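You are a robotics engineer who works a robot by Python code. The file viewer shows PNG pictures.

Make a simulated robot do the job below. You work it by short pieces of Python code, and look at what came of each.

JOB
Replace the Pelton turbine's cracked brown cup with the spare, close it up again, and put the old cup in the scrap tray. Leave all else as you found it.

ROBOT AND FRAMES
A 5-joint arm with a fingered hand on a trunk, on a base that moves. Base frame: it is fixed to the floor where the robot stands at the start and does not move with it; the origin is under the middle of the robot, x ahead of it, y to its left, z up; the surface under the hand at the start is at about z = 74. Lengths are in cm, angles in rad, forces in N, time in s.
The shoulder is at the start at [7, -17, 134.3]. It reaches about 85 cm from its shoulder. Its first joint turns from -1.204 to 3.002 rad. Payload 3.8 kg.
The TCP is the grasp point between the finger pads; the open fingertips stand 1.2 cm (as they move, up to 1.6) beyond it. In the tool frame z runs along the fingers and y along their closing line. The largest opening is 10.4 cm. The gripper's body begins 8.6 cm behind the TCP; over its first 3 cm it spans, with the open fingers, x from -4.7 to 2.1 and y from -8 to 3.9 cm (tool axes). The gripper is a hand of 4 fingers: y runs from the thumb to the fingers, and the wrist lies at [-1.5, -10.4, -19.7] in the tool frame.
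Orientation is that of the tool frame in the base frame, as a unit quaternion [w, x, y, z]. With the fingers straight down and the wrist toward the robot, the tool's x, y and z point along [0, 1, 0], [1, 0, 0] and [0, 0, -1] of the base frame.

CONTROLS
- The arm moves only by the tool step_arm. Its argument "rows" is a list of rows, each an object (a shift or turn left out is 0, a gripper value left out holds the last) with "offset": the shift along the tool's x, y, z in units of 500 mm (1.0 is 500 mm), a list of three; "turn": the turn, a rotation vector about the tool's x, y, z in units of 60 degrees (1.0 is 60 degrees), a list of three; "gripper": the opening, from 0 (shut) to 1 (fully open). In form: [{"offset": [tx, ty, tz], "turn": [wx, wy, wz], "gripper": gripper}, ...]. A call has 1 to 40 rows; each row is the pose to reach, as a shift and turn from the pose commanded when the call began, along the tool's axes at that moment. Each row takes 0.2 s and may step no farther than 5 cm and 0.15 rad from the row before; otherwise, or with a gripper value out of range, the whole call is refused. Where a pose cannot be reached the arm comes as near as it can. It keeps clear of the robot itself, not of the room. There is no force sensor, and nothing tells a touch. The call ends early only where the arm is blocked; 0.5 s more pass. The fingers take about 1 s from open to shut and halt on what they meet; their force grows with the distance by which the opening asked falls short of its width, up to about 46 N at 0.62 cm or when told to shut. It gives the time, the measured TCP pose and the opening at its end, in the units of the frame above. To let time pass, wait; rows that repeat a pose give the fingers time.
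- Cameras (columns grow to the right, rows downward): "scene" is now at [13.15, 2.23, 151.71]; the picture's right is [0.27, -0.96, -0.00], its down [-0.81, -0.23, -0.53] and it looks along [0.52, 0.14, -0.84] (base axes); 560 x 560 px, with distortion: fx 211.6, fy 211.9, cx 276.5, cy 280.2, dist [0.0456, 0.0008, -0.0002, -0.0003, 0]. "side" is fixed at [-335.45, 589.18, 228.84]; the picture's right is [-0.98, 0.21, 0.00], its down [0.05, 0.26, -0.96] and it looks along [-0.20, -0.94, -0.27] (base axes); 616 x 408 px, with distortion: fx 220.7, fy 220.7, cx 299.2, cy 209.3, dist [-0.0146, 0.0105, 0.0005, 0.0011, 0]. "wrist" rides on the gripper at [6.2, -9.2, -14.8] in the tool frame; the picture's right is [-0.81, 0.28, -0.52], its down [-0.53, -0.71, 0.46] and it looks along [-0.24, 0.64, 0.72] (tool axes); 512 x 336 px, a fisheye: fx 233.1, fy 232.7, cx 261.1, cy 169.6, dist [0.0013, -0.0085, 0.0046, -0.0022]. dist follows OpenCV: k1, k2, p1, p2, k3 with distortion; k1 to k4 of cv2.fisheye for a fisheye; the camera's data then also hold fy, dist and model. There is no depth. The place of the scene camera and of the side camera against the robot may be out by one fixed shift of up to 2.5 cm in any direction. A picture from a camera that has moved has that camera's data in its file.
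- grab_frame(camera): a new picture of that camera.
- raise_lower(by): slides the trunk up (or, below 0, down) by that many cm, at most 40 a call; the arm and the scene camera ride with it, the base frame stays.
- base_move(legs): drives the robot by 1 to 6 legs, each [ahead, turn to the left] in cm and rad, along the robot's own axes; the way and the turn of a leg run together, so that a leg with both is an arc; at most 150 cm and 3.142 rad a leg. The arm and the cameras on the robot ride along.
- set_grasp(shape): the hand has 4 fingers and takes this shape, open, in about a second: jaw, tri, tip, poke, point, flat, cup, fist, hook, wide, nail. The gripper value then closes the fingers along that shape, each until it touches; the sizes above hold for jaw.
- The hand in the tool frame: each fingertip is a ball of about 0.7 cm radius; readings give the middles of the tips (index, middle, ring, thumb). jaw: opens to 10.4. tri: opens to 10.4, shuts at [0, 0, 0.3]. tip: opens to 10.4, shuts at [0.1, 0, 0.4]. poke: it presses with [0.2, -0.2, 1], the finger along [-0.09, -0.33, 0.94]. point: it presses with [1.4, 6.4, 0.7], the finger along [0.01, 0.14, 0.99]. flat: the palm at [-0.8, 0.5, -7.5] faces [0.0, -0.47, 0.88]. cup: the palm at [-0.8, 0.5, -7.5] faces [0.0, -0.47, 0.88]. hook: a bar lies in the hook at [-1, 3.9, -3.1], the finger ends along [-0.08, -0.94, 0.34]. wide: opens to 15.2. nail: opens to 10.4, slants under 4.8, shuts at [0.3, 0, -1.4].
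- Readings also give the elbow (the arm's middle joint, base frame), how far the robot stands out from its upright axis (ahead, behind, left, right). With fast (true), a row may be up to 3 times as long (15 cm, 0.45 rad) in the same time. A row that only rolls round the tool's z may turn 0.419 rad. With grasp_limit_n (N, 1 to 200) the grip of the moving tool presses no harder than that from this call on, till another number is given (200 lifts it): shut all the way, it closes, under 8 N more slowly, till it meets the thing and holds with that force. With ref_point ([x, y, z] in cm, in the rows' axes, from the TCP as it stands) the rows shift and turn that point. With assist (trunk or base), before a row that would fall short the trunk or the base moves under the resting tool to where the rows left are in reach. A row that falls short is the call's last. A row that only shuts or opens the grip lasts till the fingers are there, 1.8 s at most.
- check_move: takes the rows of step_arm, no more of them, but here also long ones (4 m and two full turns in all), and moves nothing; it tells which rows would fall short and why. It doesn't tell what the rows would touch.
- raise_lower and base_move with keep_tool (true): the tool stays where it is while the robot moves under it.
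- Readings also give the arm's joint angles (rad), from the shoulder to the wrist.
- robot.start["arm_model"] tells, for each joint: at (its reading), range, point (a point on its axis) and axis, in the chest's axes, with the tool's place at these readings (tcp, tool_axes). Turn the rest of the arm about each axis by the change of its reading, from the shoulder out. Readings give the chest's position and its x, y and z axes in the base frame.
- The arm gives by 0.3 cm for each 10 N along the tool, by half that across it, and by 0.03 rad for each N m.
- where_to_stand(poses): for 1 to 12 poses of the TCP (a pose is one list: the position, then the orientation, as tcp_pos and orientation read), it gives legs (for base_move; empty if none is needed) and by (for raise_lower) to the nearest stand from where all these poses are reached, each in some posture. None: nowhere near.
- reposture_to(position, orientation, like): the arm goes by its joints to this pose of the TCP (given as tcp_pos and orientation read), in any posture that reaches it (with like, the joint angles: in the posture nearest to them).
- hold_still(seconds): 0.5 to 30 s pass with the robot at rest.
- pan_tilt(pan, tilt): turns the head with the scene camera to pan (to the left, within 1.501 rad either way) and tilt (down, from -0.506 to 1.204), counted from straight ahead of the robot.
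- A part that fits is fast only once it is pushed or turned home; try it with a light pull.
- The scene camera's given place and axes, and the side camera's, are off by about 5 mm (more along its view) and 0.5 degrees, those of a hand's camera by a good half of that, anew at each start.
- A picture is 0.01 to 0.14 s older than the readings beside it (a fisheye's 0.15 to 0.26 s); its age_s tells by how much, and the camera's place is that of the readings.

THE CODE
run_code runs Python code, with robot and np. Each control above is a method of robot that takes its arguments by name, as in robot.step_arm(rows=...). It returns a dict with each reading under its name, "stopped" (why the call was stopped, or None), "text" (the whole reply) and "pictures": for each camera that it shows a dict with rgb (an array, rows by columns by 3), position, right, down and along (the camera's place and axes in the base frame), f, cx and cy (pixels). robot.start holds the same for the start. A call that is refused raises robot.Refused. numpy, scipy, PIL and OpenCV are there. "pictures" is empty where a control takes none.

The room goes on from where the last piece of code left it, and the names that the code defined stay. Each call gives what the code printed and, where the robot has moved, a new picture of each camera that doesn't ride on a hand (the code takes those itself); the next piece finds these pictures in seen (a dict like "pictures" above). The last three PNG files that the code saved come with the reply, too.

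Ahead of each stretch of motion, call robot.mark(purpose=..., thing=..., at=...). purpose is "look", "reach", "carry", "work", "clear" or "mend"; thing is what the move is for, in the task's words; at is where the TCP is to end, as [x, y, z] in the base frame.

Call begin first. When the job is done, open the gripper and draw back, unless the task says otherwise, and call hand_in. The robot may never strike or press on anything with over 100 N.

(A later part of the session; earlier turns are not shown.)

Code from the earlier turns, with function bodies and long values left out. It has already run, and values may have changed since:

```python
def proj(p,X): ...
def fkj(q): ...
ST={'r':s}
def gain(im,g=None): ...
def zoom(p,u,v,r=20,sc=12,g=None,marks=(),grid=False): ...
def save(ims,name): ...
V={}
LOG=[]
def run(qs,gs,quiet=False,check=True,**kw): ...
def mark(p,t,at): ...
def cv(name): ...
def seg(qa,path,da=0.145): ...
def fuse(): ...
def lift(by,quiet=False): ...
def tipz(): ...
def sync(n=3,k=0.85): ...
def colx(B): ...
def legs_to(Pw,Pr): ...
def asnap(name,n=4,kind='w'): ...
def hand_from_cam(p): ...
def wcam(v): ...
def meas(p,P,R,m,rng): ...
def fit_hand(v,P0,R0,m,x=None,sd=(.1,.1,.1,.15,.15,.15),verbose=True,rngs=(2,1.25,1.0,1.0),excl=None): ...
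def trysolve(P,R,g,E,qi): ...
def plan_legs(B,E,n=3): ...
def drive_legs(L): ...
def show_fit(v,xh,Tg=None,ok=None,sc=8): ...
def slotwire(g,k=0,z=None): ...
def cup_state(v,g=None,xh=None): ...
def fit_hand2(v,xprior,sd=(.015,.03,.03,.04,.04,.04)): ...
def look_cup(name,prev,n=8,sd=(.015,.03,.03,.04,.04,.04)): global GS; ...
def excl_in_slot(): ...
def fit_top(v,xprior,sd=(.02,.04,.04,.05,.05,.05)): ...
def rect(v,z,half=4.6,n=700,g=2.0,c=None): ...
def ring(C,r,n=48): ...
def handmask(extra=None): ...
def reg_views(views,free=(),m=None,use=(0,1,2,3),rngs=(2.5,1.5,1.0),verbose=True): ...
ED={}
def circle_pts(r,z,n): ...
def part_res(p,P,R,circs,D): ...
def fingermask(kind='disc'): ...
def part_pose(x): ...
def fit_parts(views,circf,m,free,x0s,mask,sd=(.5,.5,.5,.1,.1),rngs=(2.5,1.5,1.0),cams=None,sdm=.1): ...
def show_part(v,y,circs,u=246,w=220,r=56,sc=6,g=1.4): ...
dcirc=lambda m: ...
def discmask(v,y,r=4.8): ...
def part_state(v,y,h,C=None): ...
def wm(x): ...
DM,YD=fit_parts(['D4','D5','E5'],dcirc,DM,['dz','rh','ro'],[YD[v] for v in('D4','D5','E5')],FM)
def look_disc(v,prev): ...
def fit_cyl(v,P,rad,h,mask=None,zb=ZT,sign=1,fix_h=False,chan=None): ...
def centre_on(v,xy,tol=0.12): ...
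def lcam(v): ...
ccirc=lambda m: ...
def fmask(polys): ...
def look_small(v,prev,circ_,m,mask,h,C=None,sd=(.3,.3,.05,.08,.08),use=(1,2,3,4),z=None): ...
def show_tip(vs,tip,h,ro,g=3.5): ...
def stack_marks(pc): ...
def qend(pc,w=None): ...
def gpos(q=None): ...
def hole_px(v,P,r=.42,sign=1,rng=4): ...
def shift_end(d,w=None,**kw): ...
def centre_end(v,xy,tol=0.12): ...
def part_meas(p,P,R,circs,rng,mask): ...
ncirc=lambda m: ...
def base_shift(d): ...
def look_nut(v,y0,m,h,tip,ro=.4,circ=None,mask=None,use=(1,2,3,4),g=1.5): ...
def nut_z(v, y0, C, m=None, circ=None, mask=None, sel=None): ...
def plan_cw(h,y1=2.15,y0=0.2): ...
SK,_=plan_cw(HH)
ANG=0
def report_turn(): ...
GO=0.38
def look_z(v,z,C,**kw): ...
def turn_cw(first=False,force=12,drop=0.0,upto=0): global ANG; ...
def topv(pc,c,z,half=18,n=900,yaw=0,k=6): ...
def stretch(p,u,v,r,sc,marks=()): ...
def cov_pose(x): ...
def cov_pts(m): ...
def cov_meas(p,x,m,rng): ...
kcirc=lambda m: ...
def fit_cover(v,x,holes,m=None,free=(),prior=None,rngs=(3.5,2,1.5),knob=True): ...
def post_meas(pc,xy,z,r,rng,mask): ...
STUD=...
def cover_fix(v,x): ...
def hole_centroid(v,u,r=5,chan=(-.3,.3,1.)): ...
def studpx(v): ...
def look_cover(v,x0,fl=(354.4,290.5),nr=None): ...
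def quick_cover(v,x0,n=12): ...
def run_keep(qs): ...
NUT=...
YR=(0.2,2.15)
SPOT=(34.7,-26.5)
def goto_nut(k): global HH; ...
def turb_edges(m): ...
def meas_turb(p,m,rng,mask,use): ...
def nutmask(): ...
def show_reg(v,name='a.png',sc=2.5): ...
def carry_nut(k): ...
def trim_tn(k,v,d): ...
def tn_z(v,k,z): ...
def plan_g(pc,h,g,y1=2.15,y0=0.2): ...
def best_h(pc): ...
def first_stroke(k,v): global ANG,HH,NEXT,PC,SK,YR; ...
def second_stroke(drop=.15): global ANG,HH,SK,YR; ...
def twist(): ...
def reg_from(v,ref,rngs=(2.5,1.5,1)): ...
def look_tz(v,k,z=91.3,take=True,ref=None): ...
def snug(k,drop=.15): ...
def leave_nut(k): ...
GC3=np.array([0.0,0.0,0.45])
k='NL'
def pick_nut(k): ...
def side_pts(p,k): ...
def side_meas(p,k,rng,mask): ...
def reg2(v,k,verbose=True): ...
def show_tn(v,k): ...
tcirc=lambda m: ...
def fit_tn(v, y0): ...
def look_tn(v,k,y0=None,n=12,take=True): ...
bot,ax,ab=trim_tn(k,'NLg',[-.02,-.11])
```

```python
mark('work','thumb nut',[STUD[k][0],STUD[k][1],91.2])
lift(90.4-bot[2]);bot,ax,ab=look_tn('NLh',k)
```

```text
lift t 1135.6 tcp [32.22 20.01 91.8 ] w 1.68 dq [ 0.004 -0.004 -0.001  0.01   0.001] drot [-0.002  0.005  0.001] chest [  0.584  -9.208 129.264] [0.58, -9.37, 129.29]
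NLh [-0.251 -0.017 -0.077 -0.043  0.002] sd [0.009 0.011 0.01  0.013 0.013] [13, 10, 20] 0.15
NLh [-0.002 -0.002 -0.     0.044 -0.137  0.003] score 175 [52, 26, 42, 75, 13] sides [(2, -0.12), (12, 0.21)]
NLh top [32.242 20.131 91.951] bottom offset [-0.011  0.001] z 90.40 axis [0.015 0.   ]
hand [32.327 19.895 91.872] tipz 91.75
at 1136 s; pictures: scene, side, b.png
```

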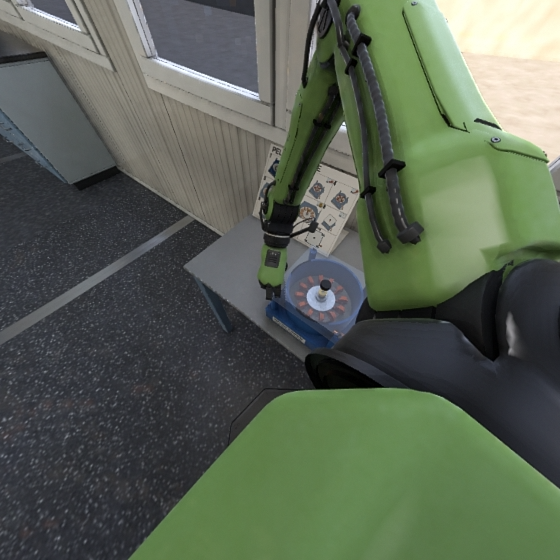

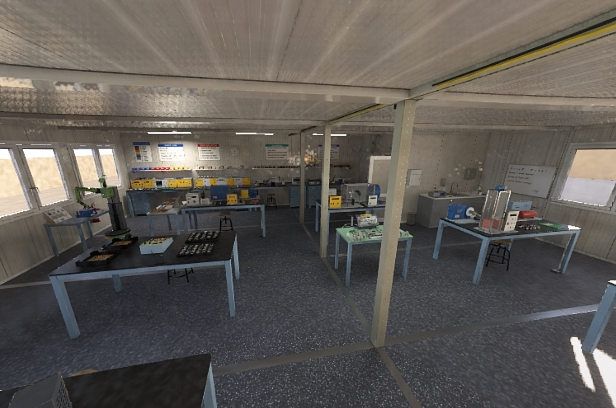

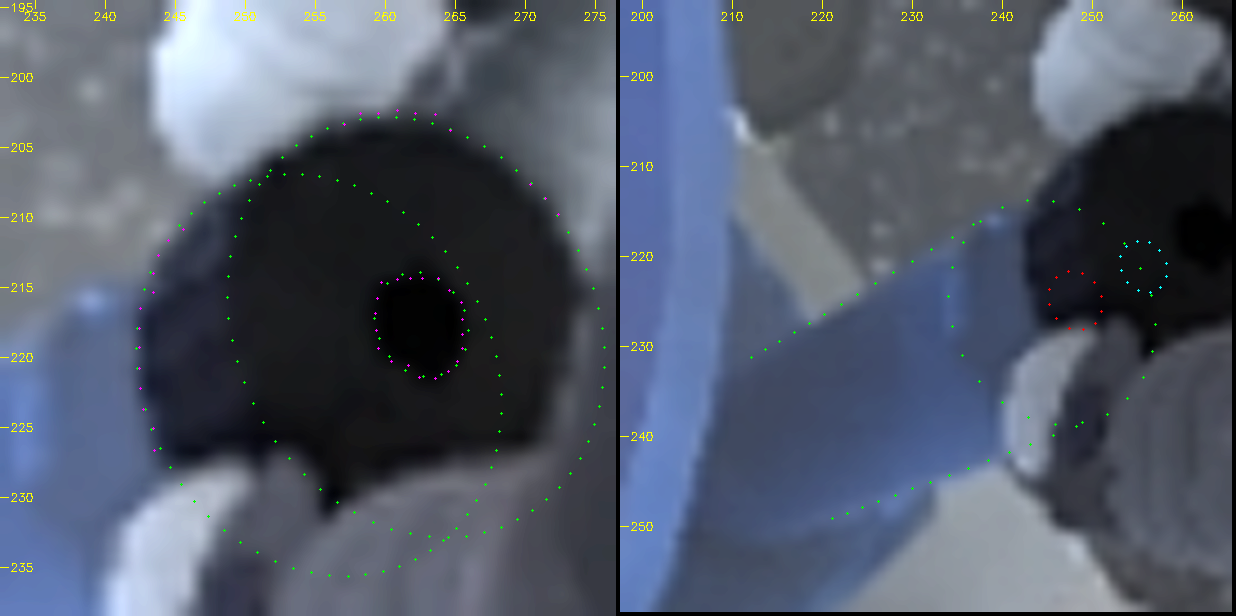

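```python
lift(-0.75);bot,ax,ab=look_tn('NLi',k)
```

```text
lift t 1136.5 tcp [32.07 19.97 91.04] w 1.77 dq [ 0.002 -0.002 -0.001  0.008 -0.001] drot [-0.001  0.002  0.001] chest [  0.434  -9.249 128.504] [0.51, -9.33, 128.57]
NLi [-0.311 -0.046 -0.078 -0.033  0.014] sd [0.011 0.012 0.01  0.011 0.012] [12, 10, 18] 0.23
NLi [-0.002 -0.    -0.004  0.123 -0.06  -0.016] score 170 [48, 27, 42, 75, 10] sides [(4, 0.94), (10, 0.53)]
NLi top [32.235 20.208 91.326] bottom offset [0.002 0.07 ] z 89.78 axis [0.001 0.005]
hand [32.316 19.905 91.243] tipz 91.04
at 1136 s; pictures: scene, side, b.png
```

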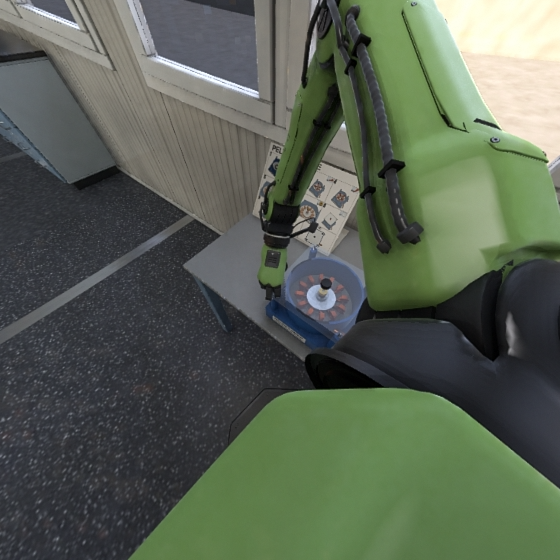

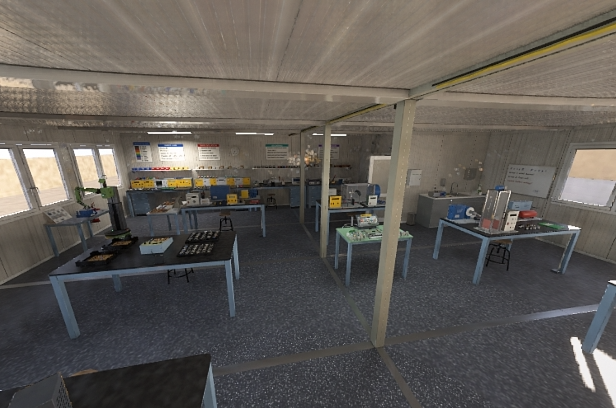

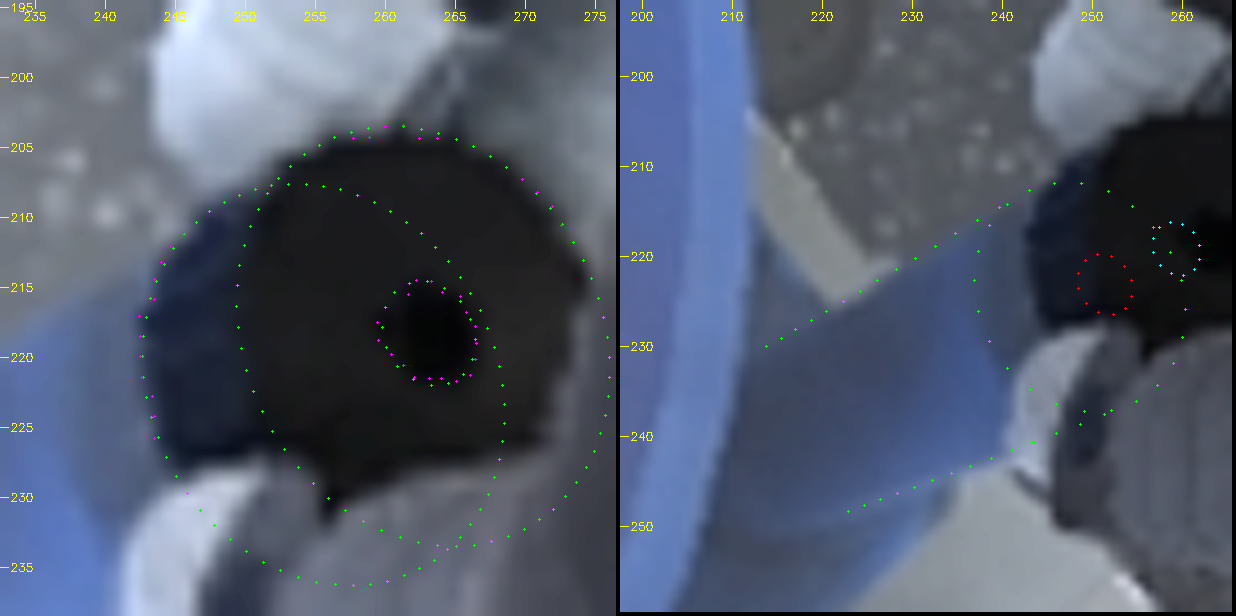

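```python
first_stroke(k,'NLh');look_tz('NL1',k,91.35)
```

```text
g [-0.269 -0.023  0.35 ] PC [ 34.505 -25.977 -37.81 ] upto 1 next (np.float64(0.2098766256030089), np.float64(37.760000000000005), 2.15) [-0.001  0.003 -0.001 -0.001  0.003]
turned 1.9 dev [-0.028  0.155 -0.156] drot [-0.003  0.005 -0.002] w 1.76 [[0.94, 1.19], [-0.92, 1.56], [0.1, -1.98]] twist -0.03
NL1 nut top 91.653 hand [31.917 20.346 91.108] 19
at 1140 s; pictures: scene, side
```

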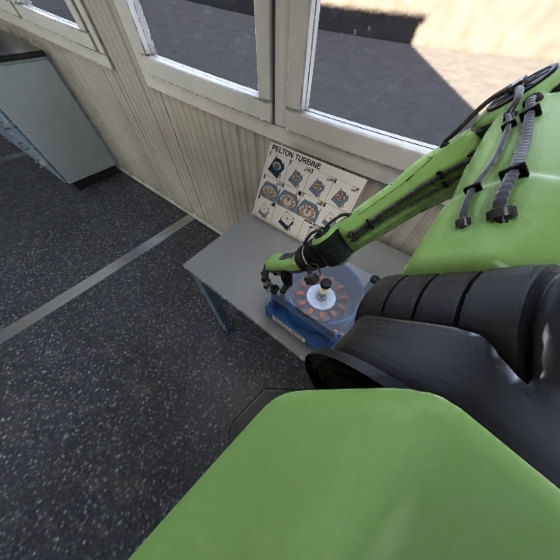

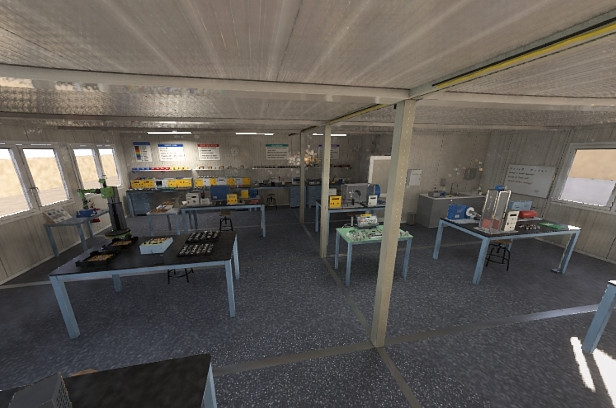

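```python
pc=cv('NL1'); save([gain(pc['rgb'],1.5),zoom(pc,250,219,26,12,g=2.5)],'a.png')
```

```text
at 1140 s; pictures: a.png
```

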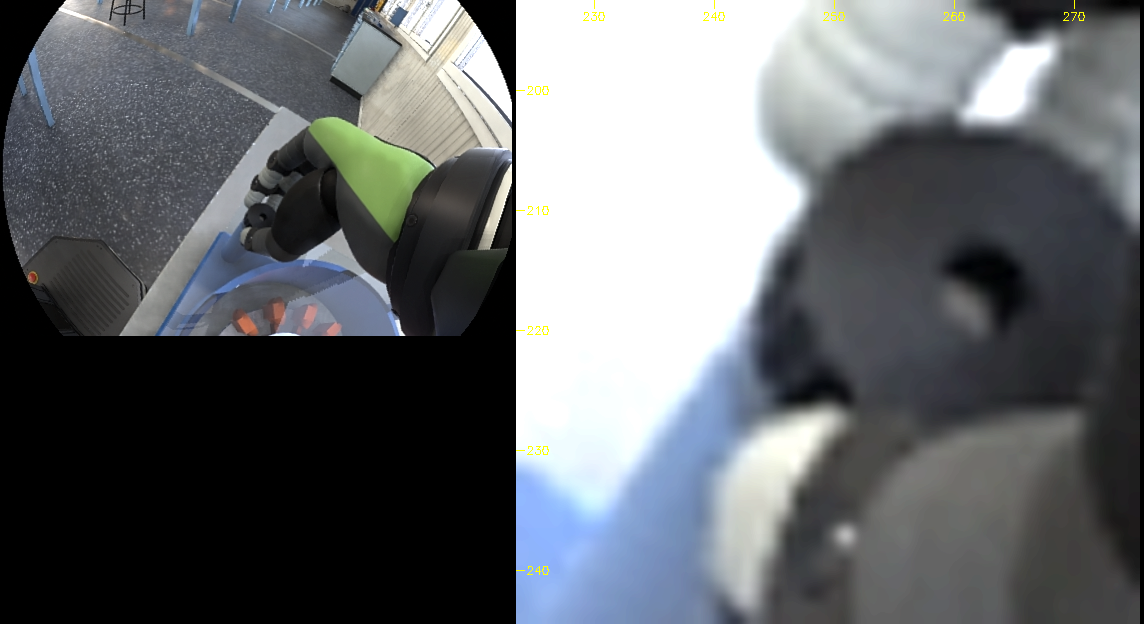

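```python
def look_tz2(v,k,z=91.3,take=True):
    if take: asnap(v,8)
    reg2(v,k,verbose=False);zz=tn_z(v,k,z);print(v,'nut top %.3f'%zz,'hand',hand_from_cam(cv(v))[0],ED[v][1].sum(),'ANG %.1f'%ANG);return zz
def turn_cw2(v=None,force=12,drop=0.0,upto=0):
    global ANG
    b=seg(ST['q'],[q_ for q_ in SK[3:] if q_[4]<ST['q'][4]-.01]);run([ST['q']]+b,[GO]*(1+len(b)),quiet=True,check=False)
    if drop: lift(-drop,True)
    if v: asnap(v,6)
    path=SK[::-1][1:len(SK)-upto]
    f=seg(ST['q'],path);run([ST['q']]+f,[0]*(1+len(f)),quiet=True,check=False,grasp_limit_n=force)
    if v: look_tz2(v,k,91.25,take=False)
    ANG+=(YR[1]-YR[0])*(len(path)/31);report_turn()
second_stroke();turn_cw2('NL2');turn_cw2();turn_cw2('NL4')
save([zoom(cv(v),250,219,26,12,g=2.5) for v in('NL2','NL4')],'a.png')
```

```text
turned 3.8 dev [0.    0.157 0.121] drot [-0.001  0.008 -0.002] w 1.85 [[0.97, 1.33], [-0.88, 1.42], [0.11, -1.77]] twist -0.02
NL2 nut top 91.216 hand [32.149 20.245 90.979] 198 ANG 3.8
turned 5.8 dev [0.01  0.127 0.061] drot [ 0.001  0.006 -0.004] w 1.62 [[0.92, 1.22], [-0.93, 1.35], [-0.03, -1.81]] twist 0.01
turned 7.7 dev [ 0.003  0.017 -0.019] drot [ 0.003  0.004 -0.005] w 1.78 [[0.86, 1.3], [-0.92, 1.45], [-0.01, -1.81]] twist -0.01
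NL4 nut top 91.279 hand [32.196 20.151 91.022] 195 ANG 7.7
turned 9.7 dev [ 0.06   0.166 -0.029] drot [ 0.002  0.002 -0.   ] w 2.19 [[0.79, 1.72], [-0.92, 1.43], [-0.03, -1.83]] twist -0.01
at 1176 s; pictures: scene, side, a.png
```

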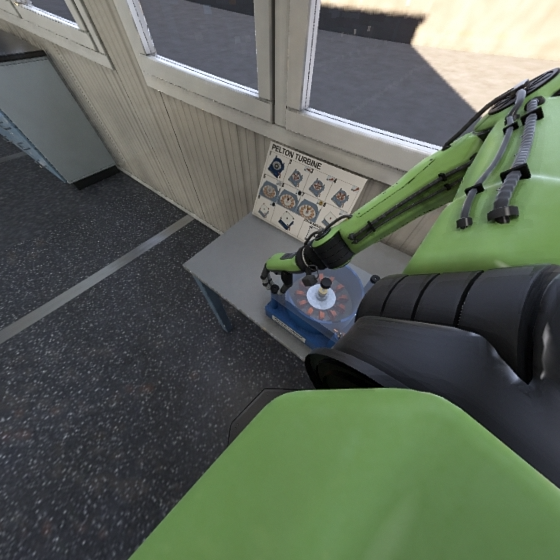

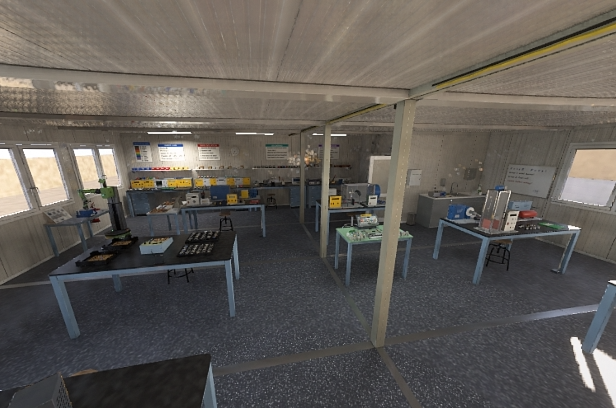

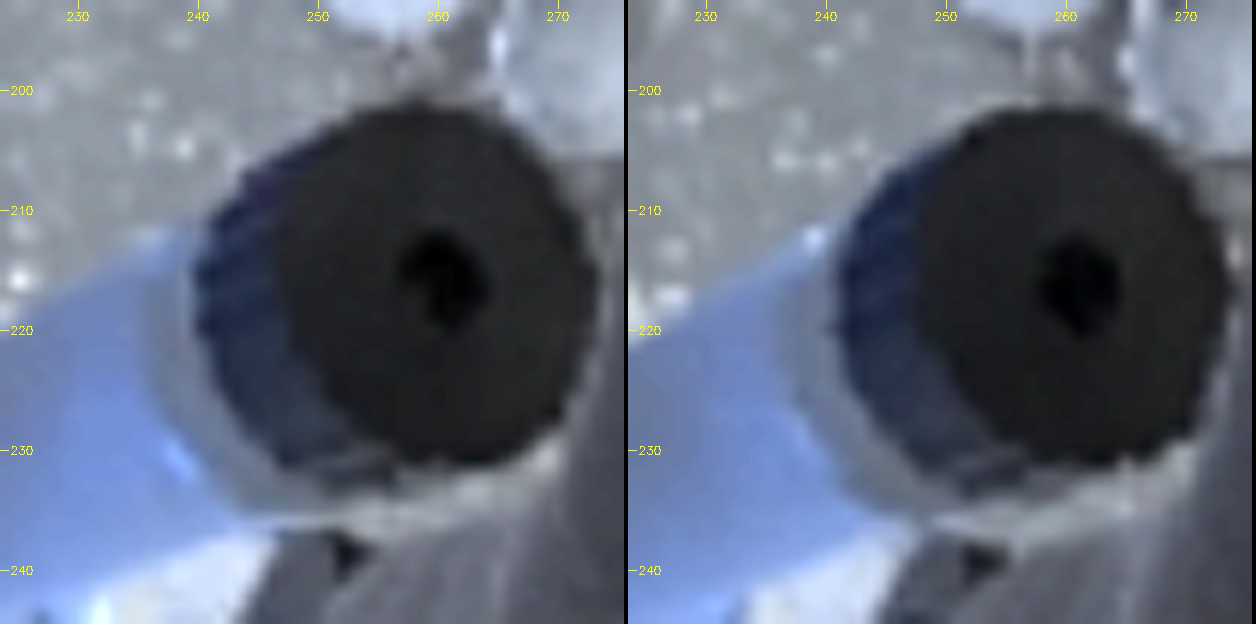

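```python
asnap('NL5',12)
save([zoom(cv(v),260,217,18,17,g=g_) for v,g_ in(('NL1',2.5),('NL5',2.5))],'a.png')
save([zoom(cv(v),256,217,22,14,g=g_) for v,g_ in(('NL2',6),('NL4',6))],'b.png')
print([v for v in V if v.startswith('FR')])
print(ST['r']['fingertips'],tipz())
```

```text
['FR_up', 'FR_d1', 'FR_d2', 'FR_d3', 'FRa', 'FRb', 'FRc', 'FRd', 'FRe', 'FRf', 'FRg', 'FRh', 'FR1', 'FR2', 'FR3', 'FR4', 'FR5', 'FR6', 'FR7', 'FR8', 'FR9', 'FR10', 'FR11', 'FRs', 'FRz']
[[0.79, 1.72, 0.23], [-0.92, 1.43, 0.33], [-2.59, -0.37, -6.55], [-0.03, -1.83, 0.24]] 90.88898148661463
at 1176 s; pictures: a.png, b.png
```

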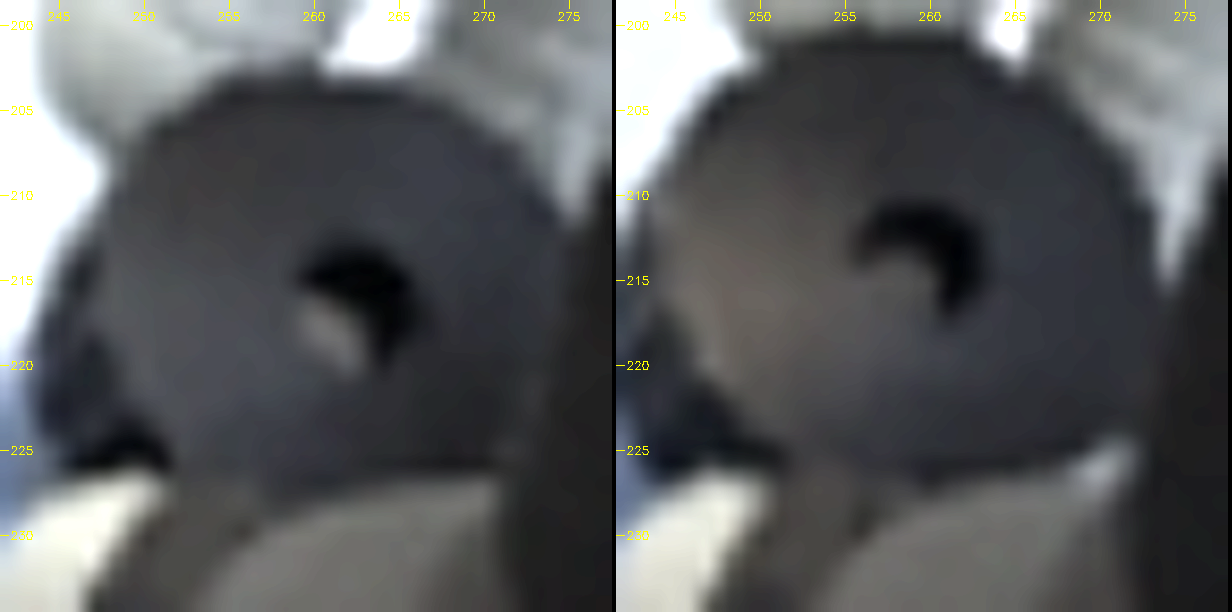

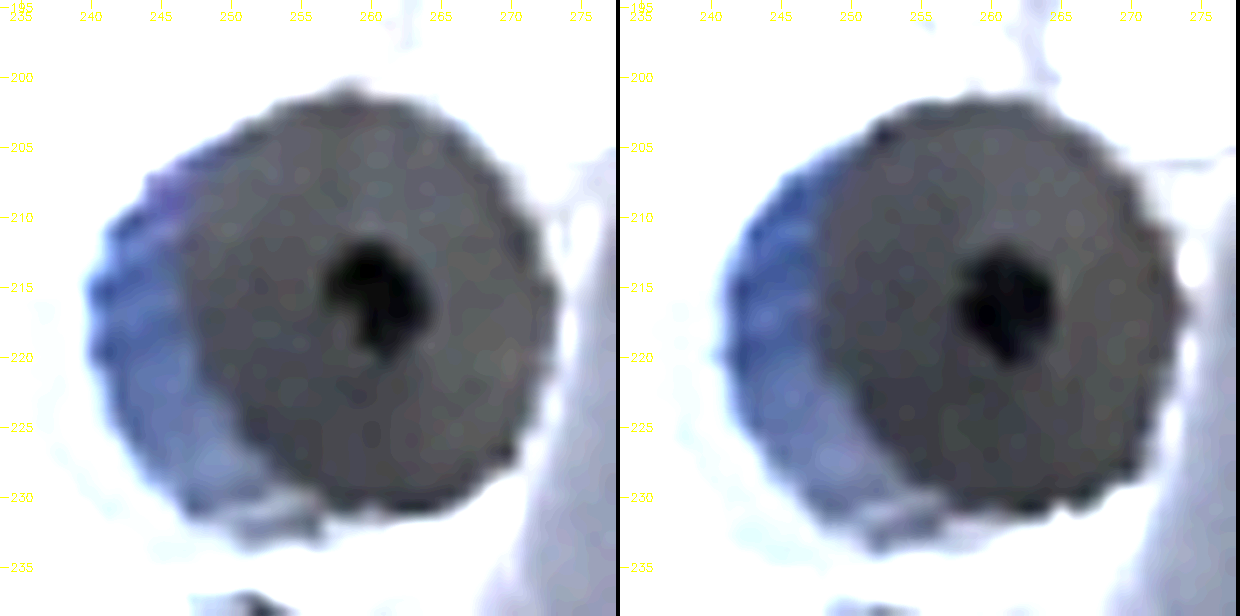

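```python
for i in range(4):
    turn_cw2('NL%d'%(6+i) if i%2 else None)
    if twist()>.06: break
asnap('NL10',10)
save([zoom(cv(v),260,217,18,11,g=g_) for v,g_ in(('NL1',2.5),('NL5',2.5),('NL10',2.5))],'a.png')
```

```text
turned 11.6 dev [-0.107  0.206 -0.059] drot [ 0.001  0.006 -0.002] w 1.72 [[0.91, 1.25], [-0.84, 1.39], [0.11, -1.87]] twist -0.02
NL7 nut top 91.180 hand [32.123 20.207 91.034] 198 ANG 11.6
turned 13.6 dev [ 0.093  0.187 -0.069] drot [0.    0.002 0.006] w 2.15 [[0.84, 1.72], [-0.89, 1.47], [-0.17, -1.81]] twist 0.04
turned 15.5 dev [-0.037  0.157  0.041] drot [-0.001  0.006 -0.002] w 1.87 [[0.87, 1.34], [-0.86, 1.2], [-0.13, -1.85]] twist 0.04
NL9 nut top 91.032 hand [32.205 20.212 90.964] 202 ANG 15.5
turned 17.5 dev [-0.017  0.087  0.011] drot [ 0.005  0.002 -0.007] w 1.77 [[0.88, 1.49], [-0.88, 1.33], [-0.05, -1.89]] twist 0.02
at 1210 s; pictures: scene, side, a.png
```

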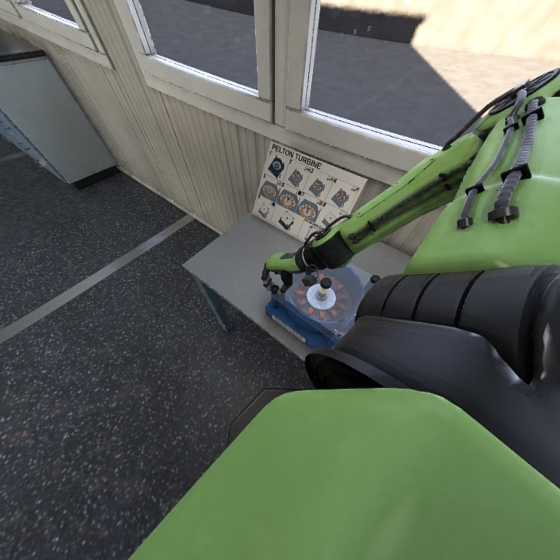

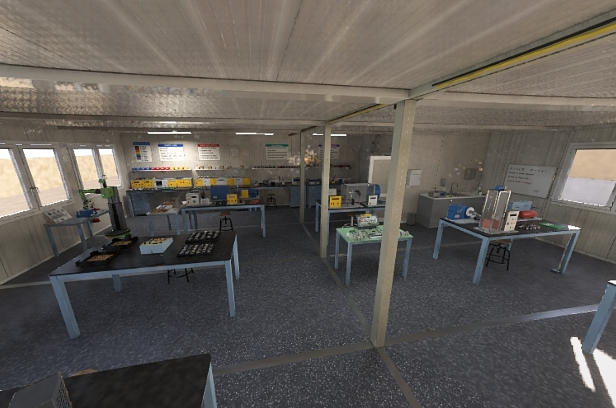

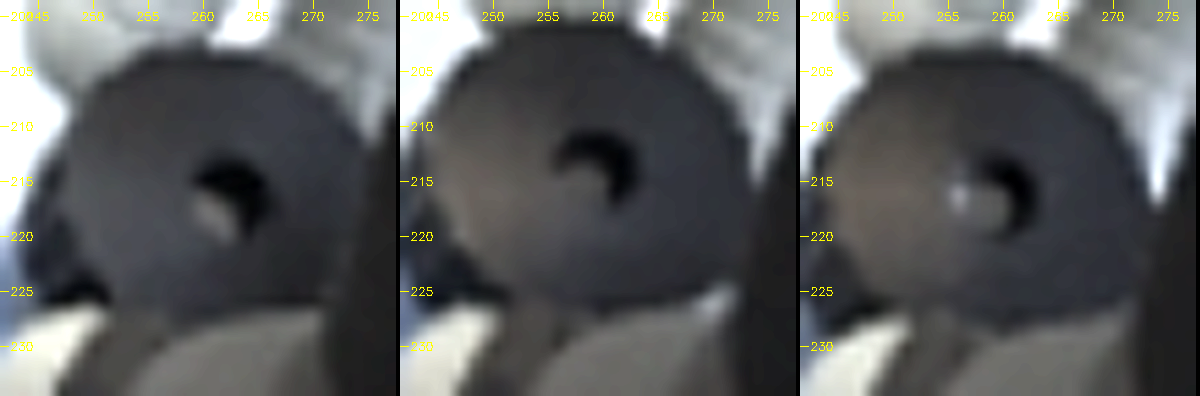

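```python
for i in range(3):
    turn_cw2('NL%d'%(11+i),force=20)
    if twist()>.06: break
asnap('NL14',10)
save([zoom(cv(v),260,217,18,11,g=g_) for v,g_ in(('NL5',2.5),('NL10',2.5),('NL14',2.5))],'a.png')
```

```text
NL11 nut top 91.054 hand [32.293 20.133 91.117] 203 ANG 17.5
turned 19.4 dev [ 0.013  0.076 -0.059] drot [-0.002  0.006  0.   ] w 1.6 [[0.78, 1.46], [-0.98, 1.32], [0.01, -1.84]] twist -0.03
NL12 nut top 91.073 hand [32.139 20.2   90.981] 185 ANG 19.4
turned 21.4 dev [ 0.41   0.196 -0.149] drot [-0.003  0.002 -0.006] w 1.04 [[0.93, 1.12], [-1.06, 0.38], [-0.27, -1.34]] twist 0.10
at 1227 s; pictures: scene, side, a.png
```

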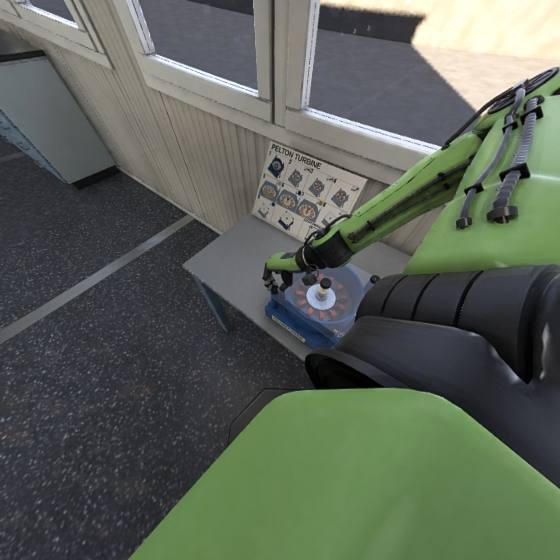

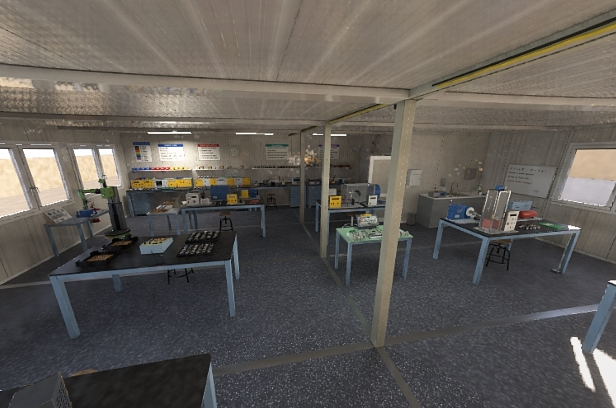

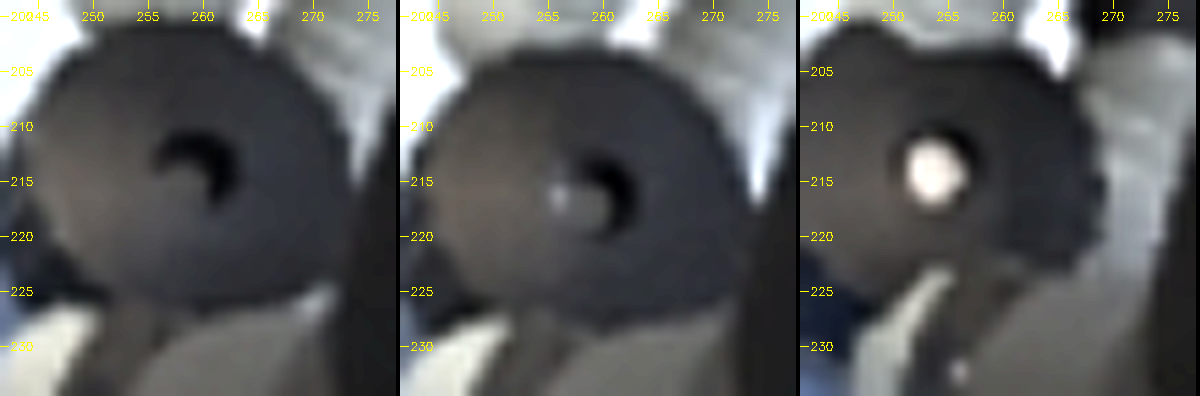

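```python
snug(k);leave_nut(k)
look_tz2('NLz',k,91.1,take=False);print([ (np.round(l[1]-l[0],3)) for l in LOG[-4:]])
pc=cv('NLz');uv=proj(pc,STUD[k])[0];save([zoom(pc,uv[0],uv[1],24,13,g=2.5),gain(pc['rgb'],1.3)],'a.png')
```

```text
turned 22.0 dev [0.31  1.049 0.481] drot [ 0.003 -0.005 -0.004] w 0.73 [[0.92, 1.56], [-0.71, -0.09], [-0.46, -0.57]] twist 0.41
NLs nut top 90.882 hand [32.711 20.866 91.225] 179
lift t 1237.6 tcp [32.09 20.06 94.45] w 4.3 dq [ 0.002  0.001 -0.003  0.01   0.007] drot [-0.004  0.008 -0.   ] chest [  0.553  -9.373 131.821] [0.61, -9.34, 131.71]
NLz nut top 91.113 hand [32.232 20.005 94.652] 207
NLz nut top 91.120 hand [32.223 20.003 94.644] 207 ANG 22.0
[array([ 0.007, -0.004, -0.003,  0.017,  0.004]), array([ 0.016,  0.01 , -0.012,  0.012,  0.017]), array([ 0.004,  0.007, -0.003,  0.01 ,  0.012]), array([ 0.002,  0.001, -0.003,  0.01 ,  0.007])]
at 1238 s; pictures: scene, side, a.png
```

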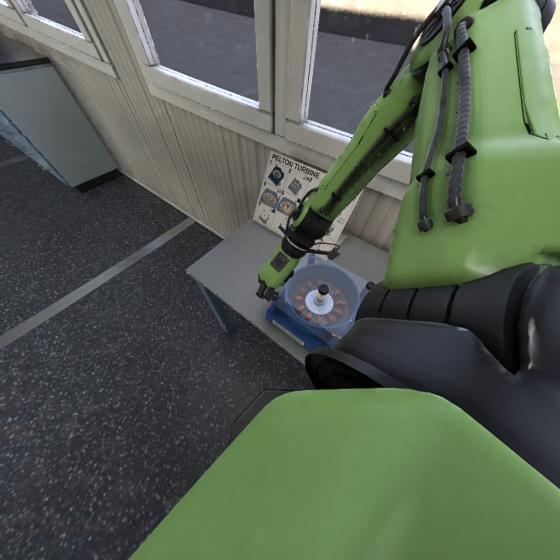

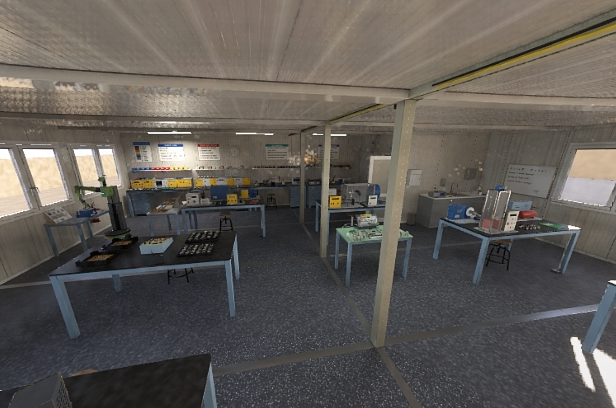

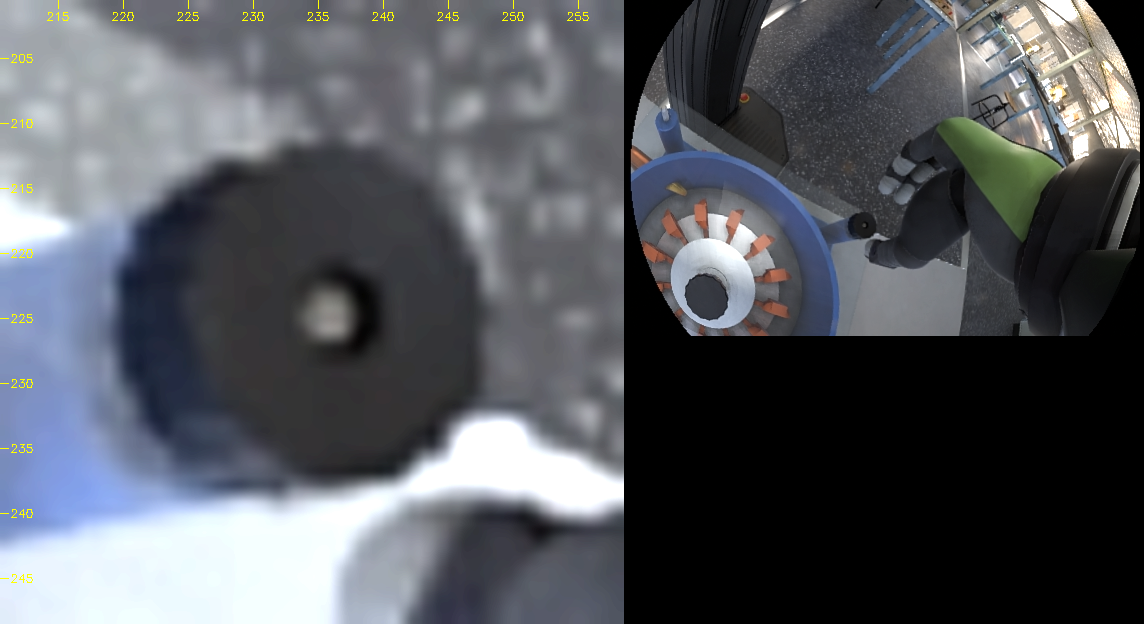

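```python
sync(2)
k='FL';print(NUT,fuse())
legs,E=legs_to(NUT[k],SPOT);print(legs,E,colx(E))
```

```text
sync 2 [ 0.002  0.003 -0.003  0.009  0.008]
{'FL': array([ 46. , -23.7,  75.5]), 'FR': array([ 48.55, -15.15,  75.5 ]), 'NR': array([ 31.25, -26.2 ,  75.5 ]), 'NL': array([ 33.15, -17.7 ,  75.5 ])} [ 0.53  -9.341  1.397]
[[0.0, -1.1133418994683233], [4.94139674045968, 0.0]] [ 5.274 -7.96   0.283] 7.790837185610249
at 1238 s; pictures: none, as the robot has not moved
```

```python
goto_nut(k)
```

```text
[[0.0, -1.1133418994683233], [4.94139674045968, 0.0]] [ 5.274 -7.96   0.283] 7.790837185610249
drive t 1242.0 tcp [ 45.05 -24.03  94.45] w 4.3 dq [ 0.001 -0.     0.002  0.002  0.002] drot [ 0.003 -0.002 -0.003] chest [  4.912  -8.206 131.704] [5.04, -8.21, 131.61]
 t 1243.3 tcp [ 45.68 -24.4   93.99] w 4.3 dq [ 0.005 -0.002  0.002  0.003 -0.004] drot [ 0.003 -0.001  0.001] chest [  5.202  -8.079 131.709] [5.43, -8.04, 131.66]
lift t 1245.5 tcp [ 45.68 -24.41  79.59] w 4.3 dq [ 0.005 -0.004  0.004 -0.002 -0.002] drot [ 0.004 -0.003 -0.001] chest [  5.202  -8.089 117.309] [5.24, -8.03, 117.18]
at 1246 s; pictures: scene, side, a.png
```

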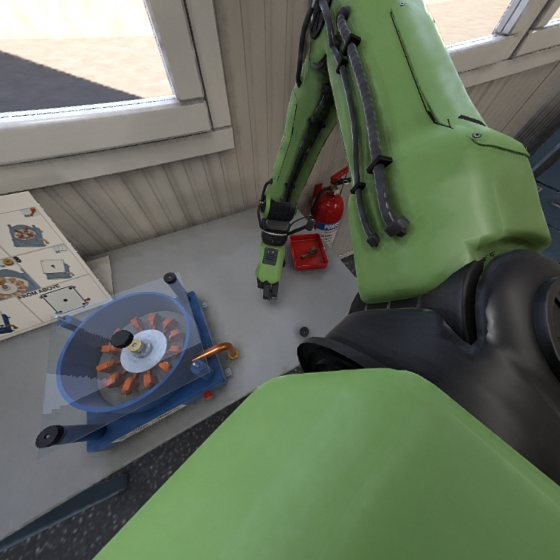

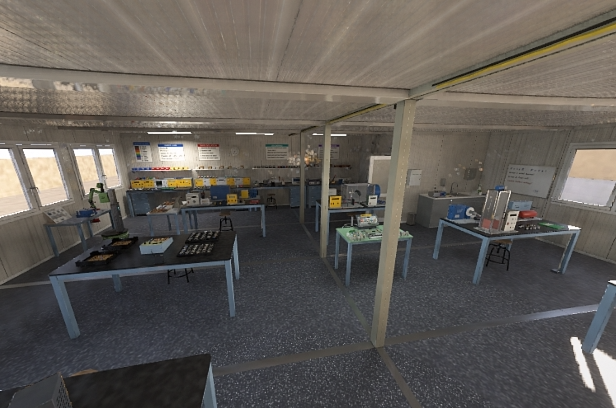

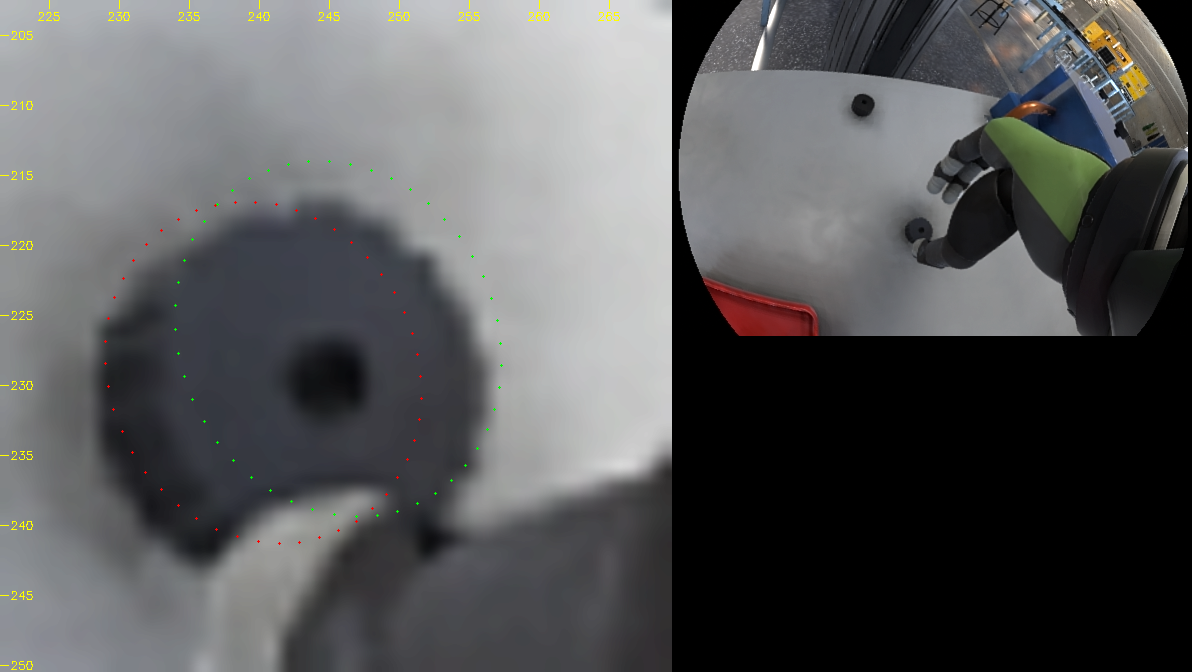

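```python
x=fit_cyl(k+'a',NUT[k],1.25,1.15,zb=NUT[k][2]-1.15,fix_h=True);print(x)
Ph,Rh=hand_from_cam(cv(k+'a')); print(np.array(x[:2])-(Ph+Rh@GC3)[:2]); print(ST['q'])
```

```text
FLa cyl [ 46.247 -23.893   1.232   1.15 ] 51
[ 46.247 -23.893   1.232   1.15 ]
[0.395 0.645]
[-1.108  2.503  1.881  0.611  0.477]
at 1246 s; pictures: none, as the robot has not moved
```

```python
pick_nut(k)
```

```text
FLa cyl [ 46.247 -23.893   1.232   1.15 ] 51
off [0.395 0.645]
shift [0.4  0.64] q [-1.1    2.555  1.911  0.546  0.521] tilt [ 0.051 -0.09 ]
 t 1246.3 tcp [ 46.17 -23.66  79.46] w 4.3 dq [ 0.006 -0.002  0.002  0.007  0.001] drot [ 0.006  0.003 -0.   ] chest [  5.308  -8.    117.143] [5.29, -8.06, 116.99]
lift t 1247.3 tcp [ 46.01 -23.69  75.39] w 4.29 dq [ 0.011 -0.002  0.002  0.014  0.003] drot [ 0.008  0.004 -0.   ] chest [  5.148  -8.03  113.073] [5.24, -8.18, 112.67]
 t 1250.0 tcp [ 46.1  -23.69  75.37] w 1.84 dq [ 0.007 -0.002 -0.     0.009  0.001] drot [ 0.007  0.002 -0.   ] chest [  5.238  -8.03  113.053] [5.25, -8.1, 112.77]
[[0.79, 1.33, 0.46], [-0.86, 1.37, 0.43], [-2.47, -0.54, -6.37], [0.0, -1.86, 0.34]] tipz 75.12687018054865
[ 0.05   0.03  -0.132 -0.103 -0.007]
FLb [-0.025 -0.127 -0.126 -0.103 -0.007] sd [0.01  0.012 0.012 0.003 0.003] [19, 27] 0.27
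FLc [-0.09  -0.018 -0.132  0.038 -0.014] sd [0.016 0.03  0.01  0.04  0.019] [13, 13] 0.25
at 1250 s; pictures: scene, side, c.png
```

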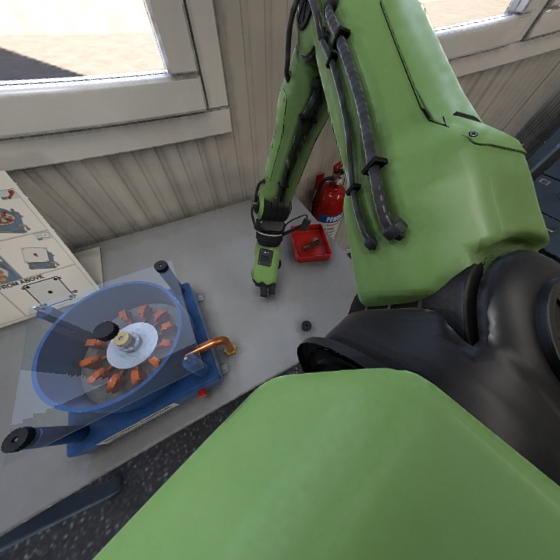

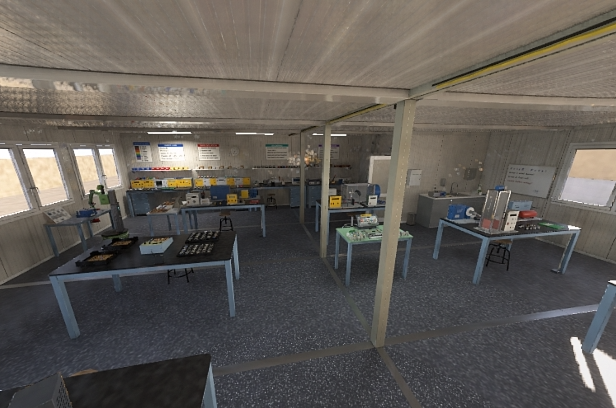

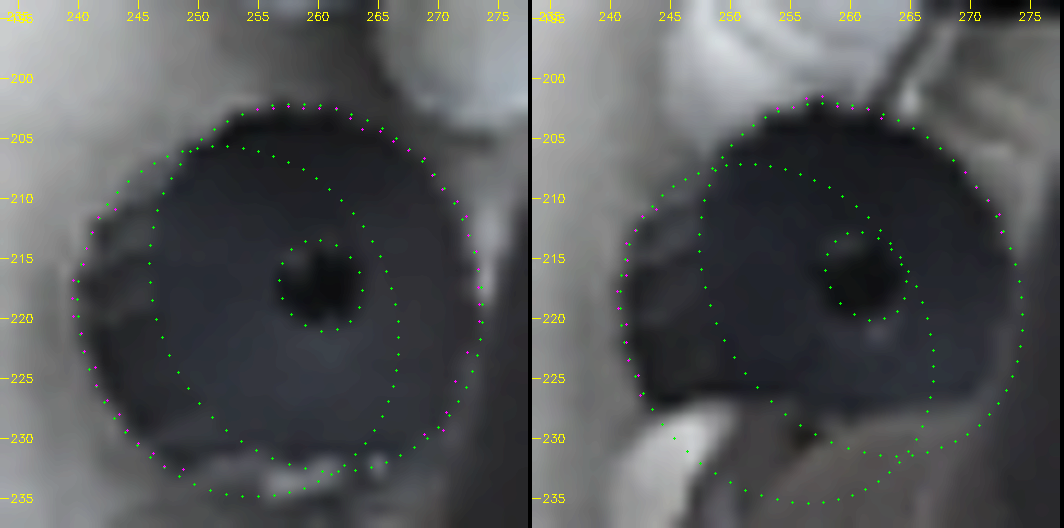

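```python
p_,r_,_=fkj(ST['q']);g_=p_+r_@[YD[k+'c'][0],YD[k+'c'][1]-.03,.35];print(g_)
legs,E=legs_to(STUD[k][:2]-[.08,0],g_);print(legs,E,colx(E))
```

```text
[ 35.352 -25.975 -38.027]
[[0.0, 0.7470381828567969], [13.493377205479568, 0.0]] [12.349  3.389  1.016] 19.998364229422933
at 1250 s; pictures: none, as the robot has not moved
```

```python
bot,ax,ab=carry_nut(k)
```

```text
lift t 1252.8 tcp [ 46.08 -23.8   93.8 ] w 1.84 dq [ 0.006 -0.003 -0.     0.007 -0.001] drot [ 0.006  0.003 -0.   ] chest [  5.218  -8.14  131.483] [5.36, -8.13, 131.31]
[[0.0, 0.7471440797604978], [13.499155605093634, 0.0]] [12.35   3.385  1.016] 20.000672154262766
drive t 1256.2 tcp [52.38 20.01 93.82] w 1.82 dq [ 0.006 -0.003  0.002  0.007 -0.001] drot [0.005 0.005 0.002] chest [ 11.914   3.353 131.503] [11.98, 3.21, 131.43]
FLd [-0.096 -0.113 -0.13  -0.102 -0.034] sd [0.011 0.011 0.01  0.011 0.019] [13, 12, 20] 0.19
FLd [-0.     0.001 -0.002  0.141 -0.11  -0.07 ] score 226 [31, 60, 64, 86, 27] sides [(12, -0.45), (5, 0.1)]
FLd top [52.85  20.347 94.057] bottom offset [-0.289  0.64 ] z 92.51 axis [ 0.005 -0.03 ]
hand [52.753 20.247 93.916] tipz 93.67
at 1257 s; pictures: scene, side, b.png, a.png
```

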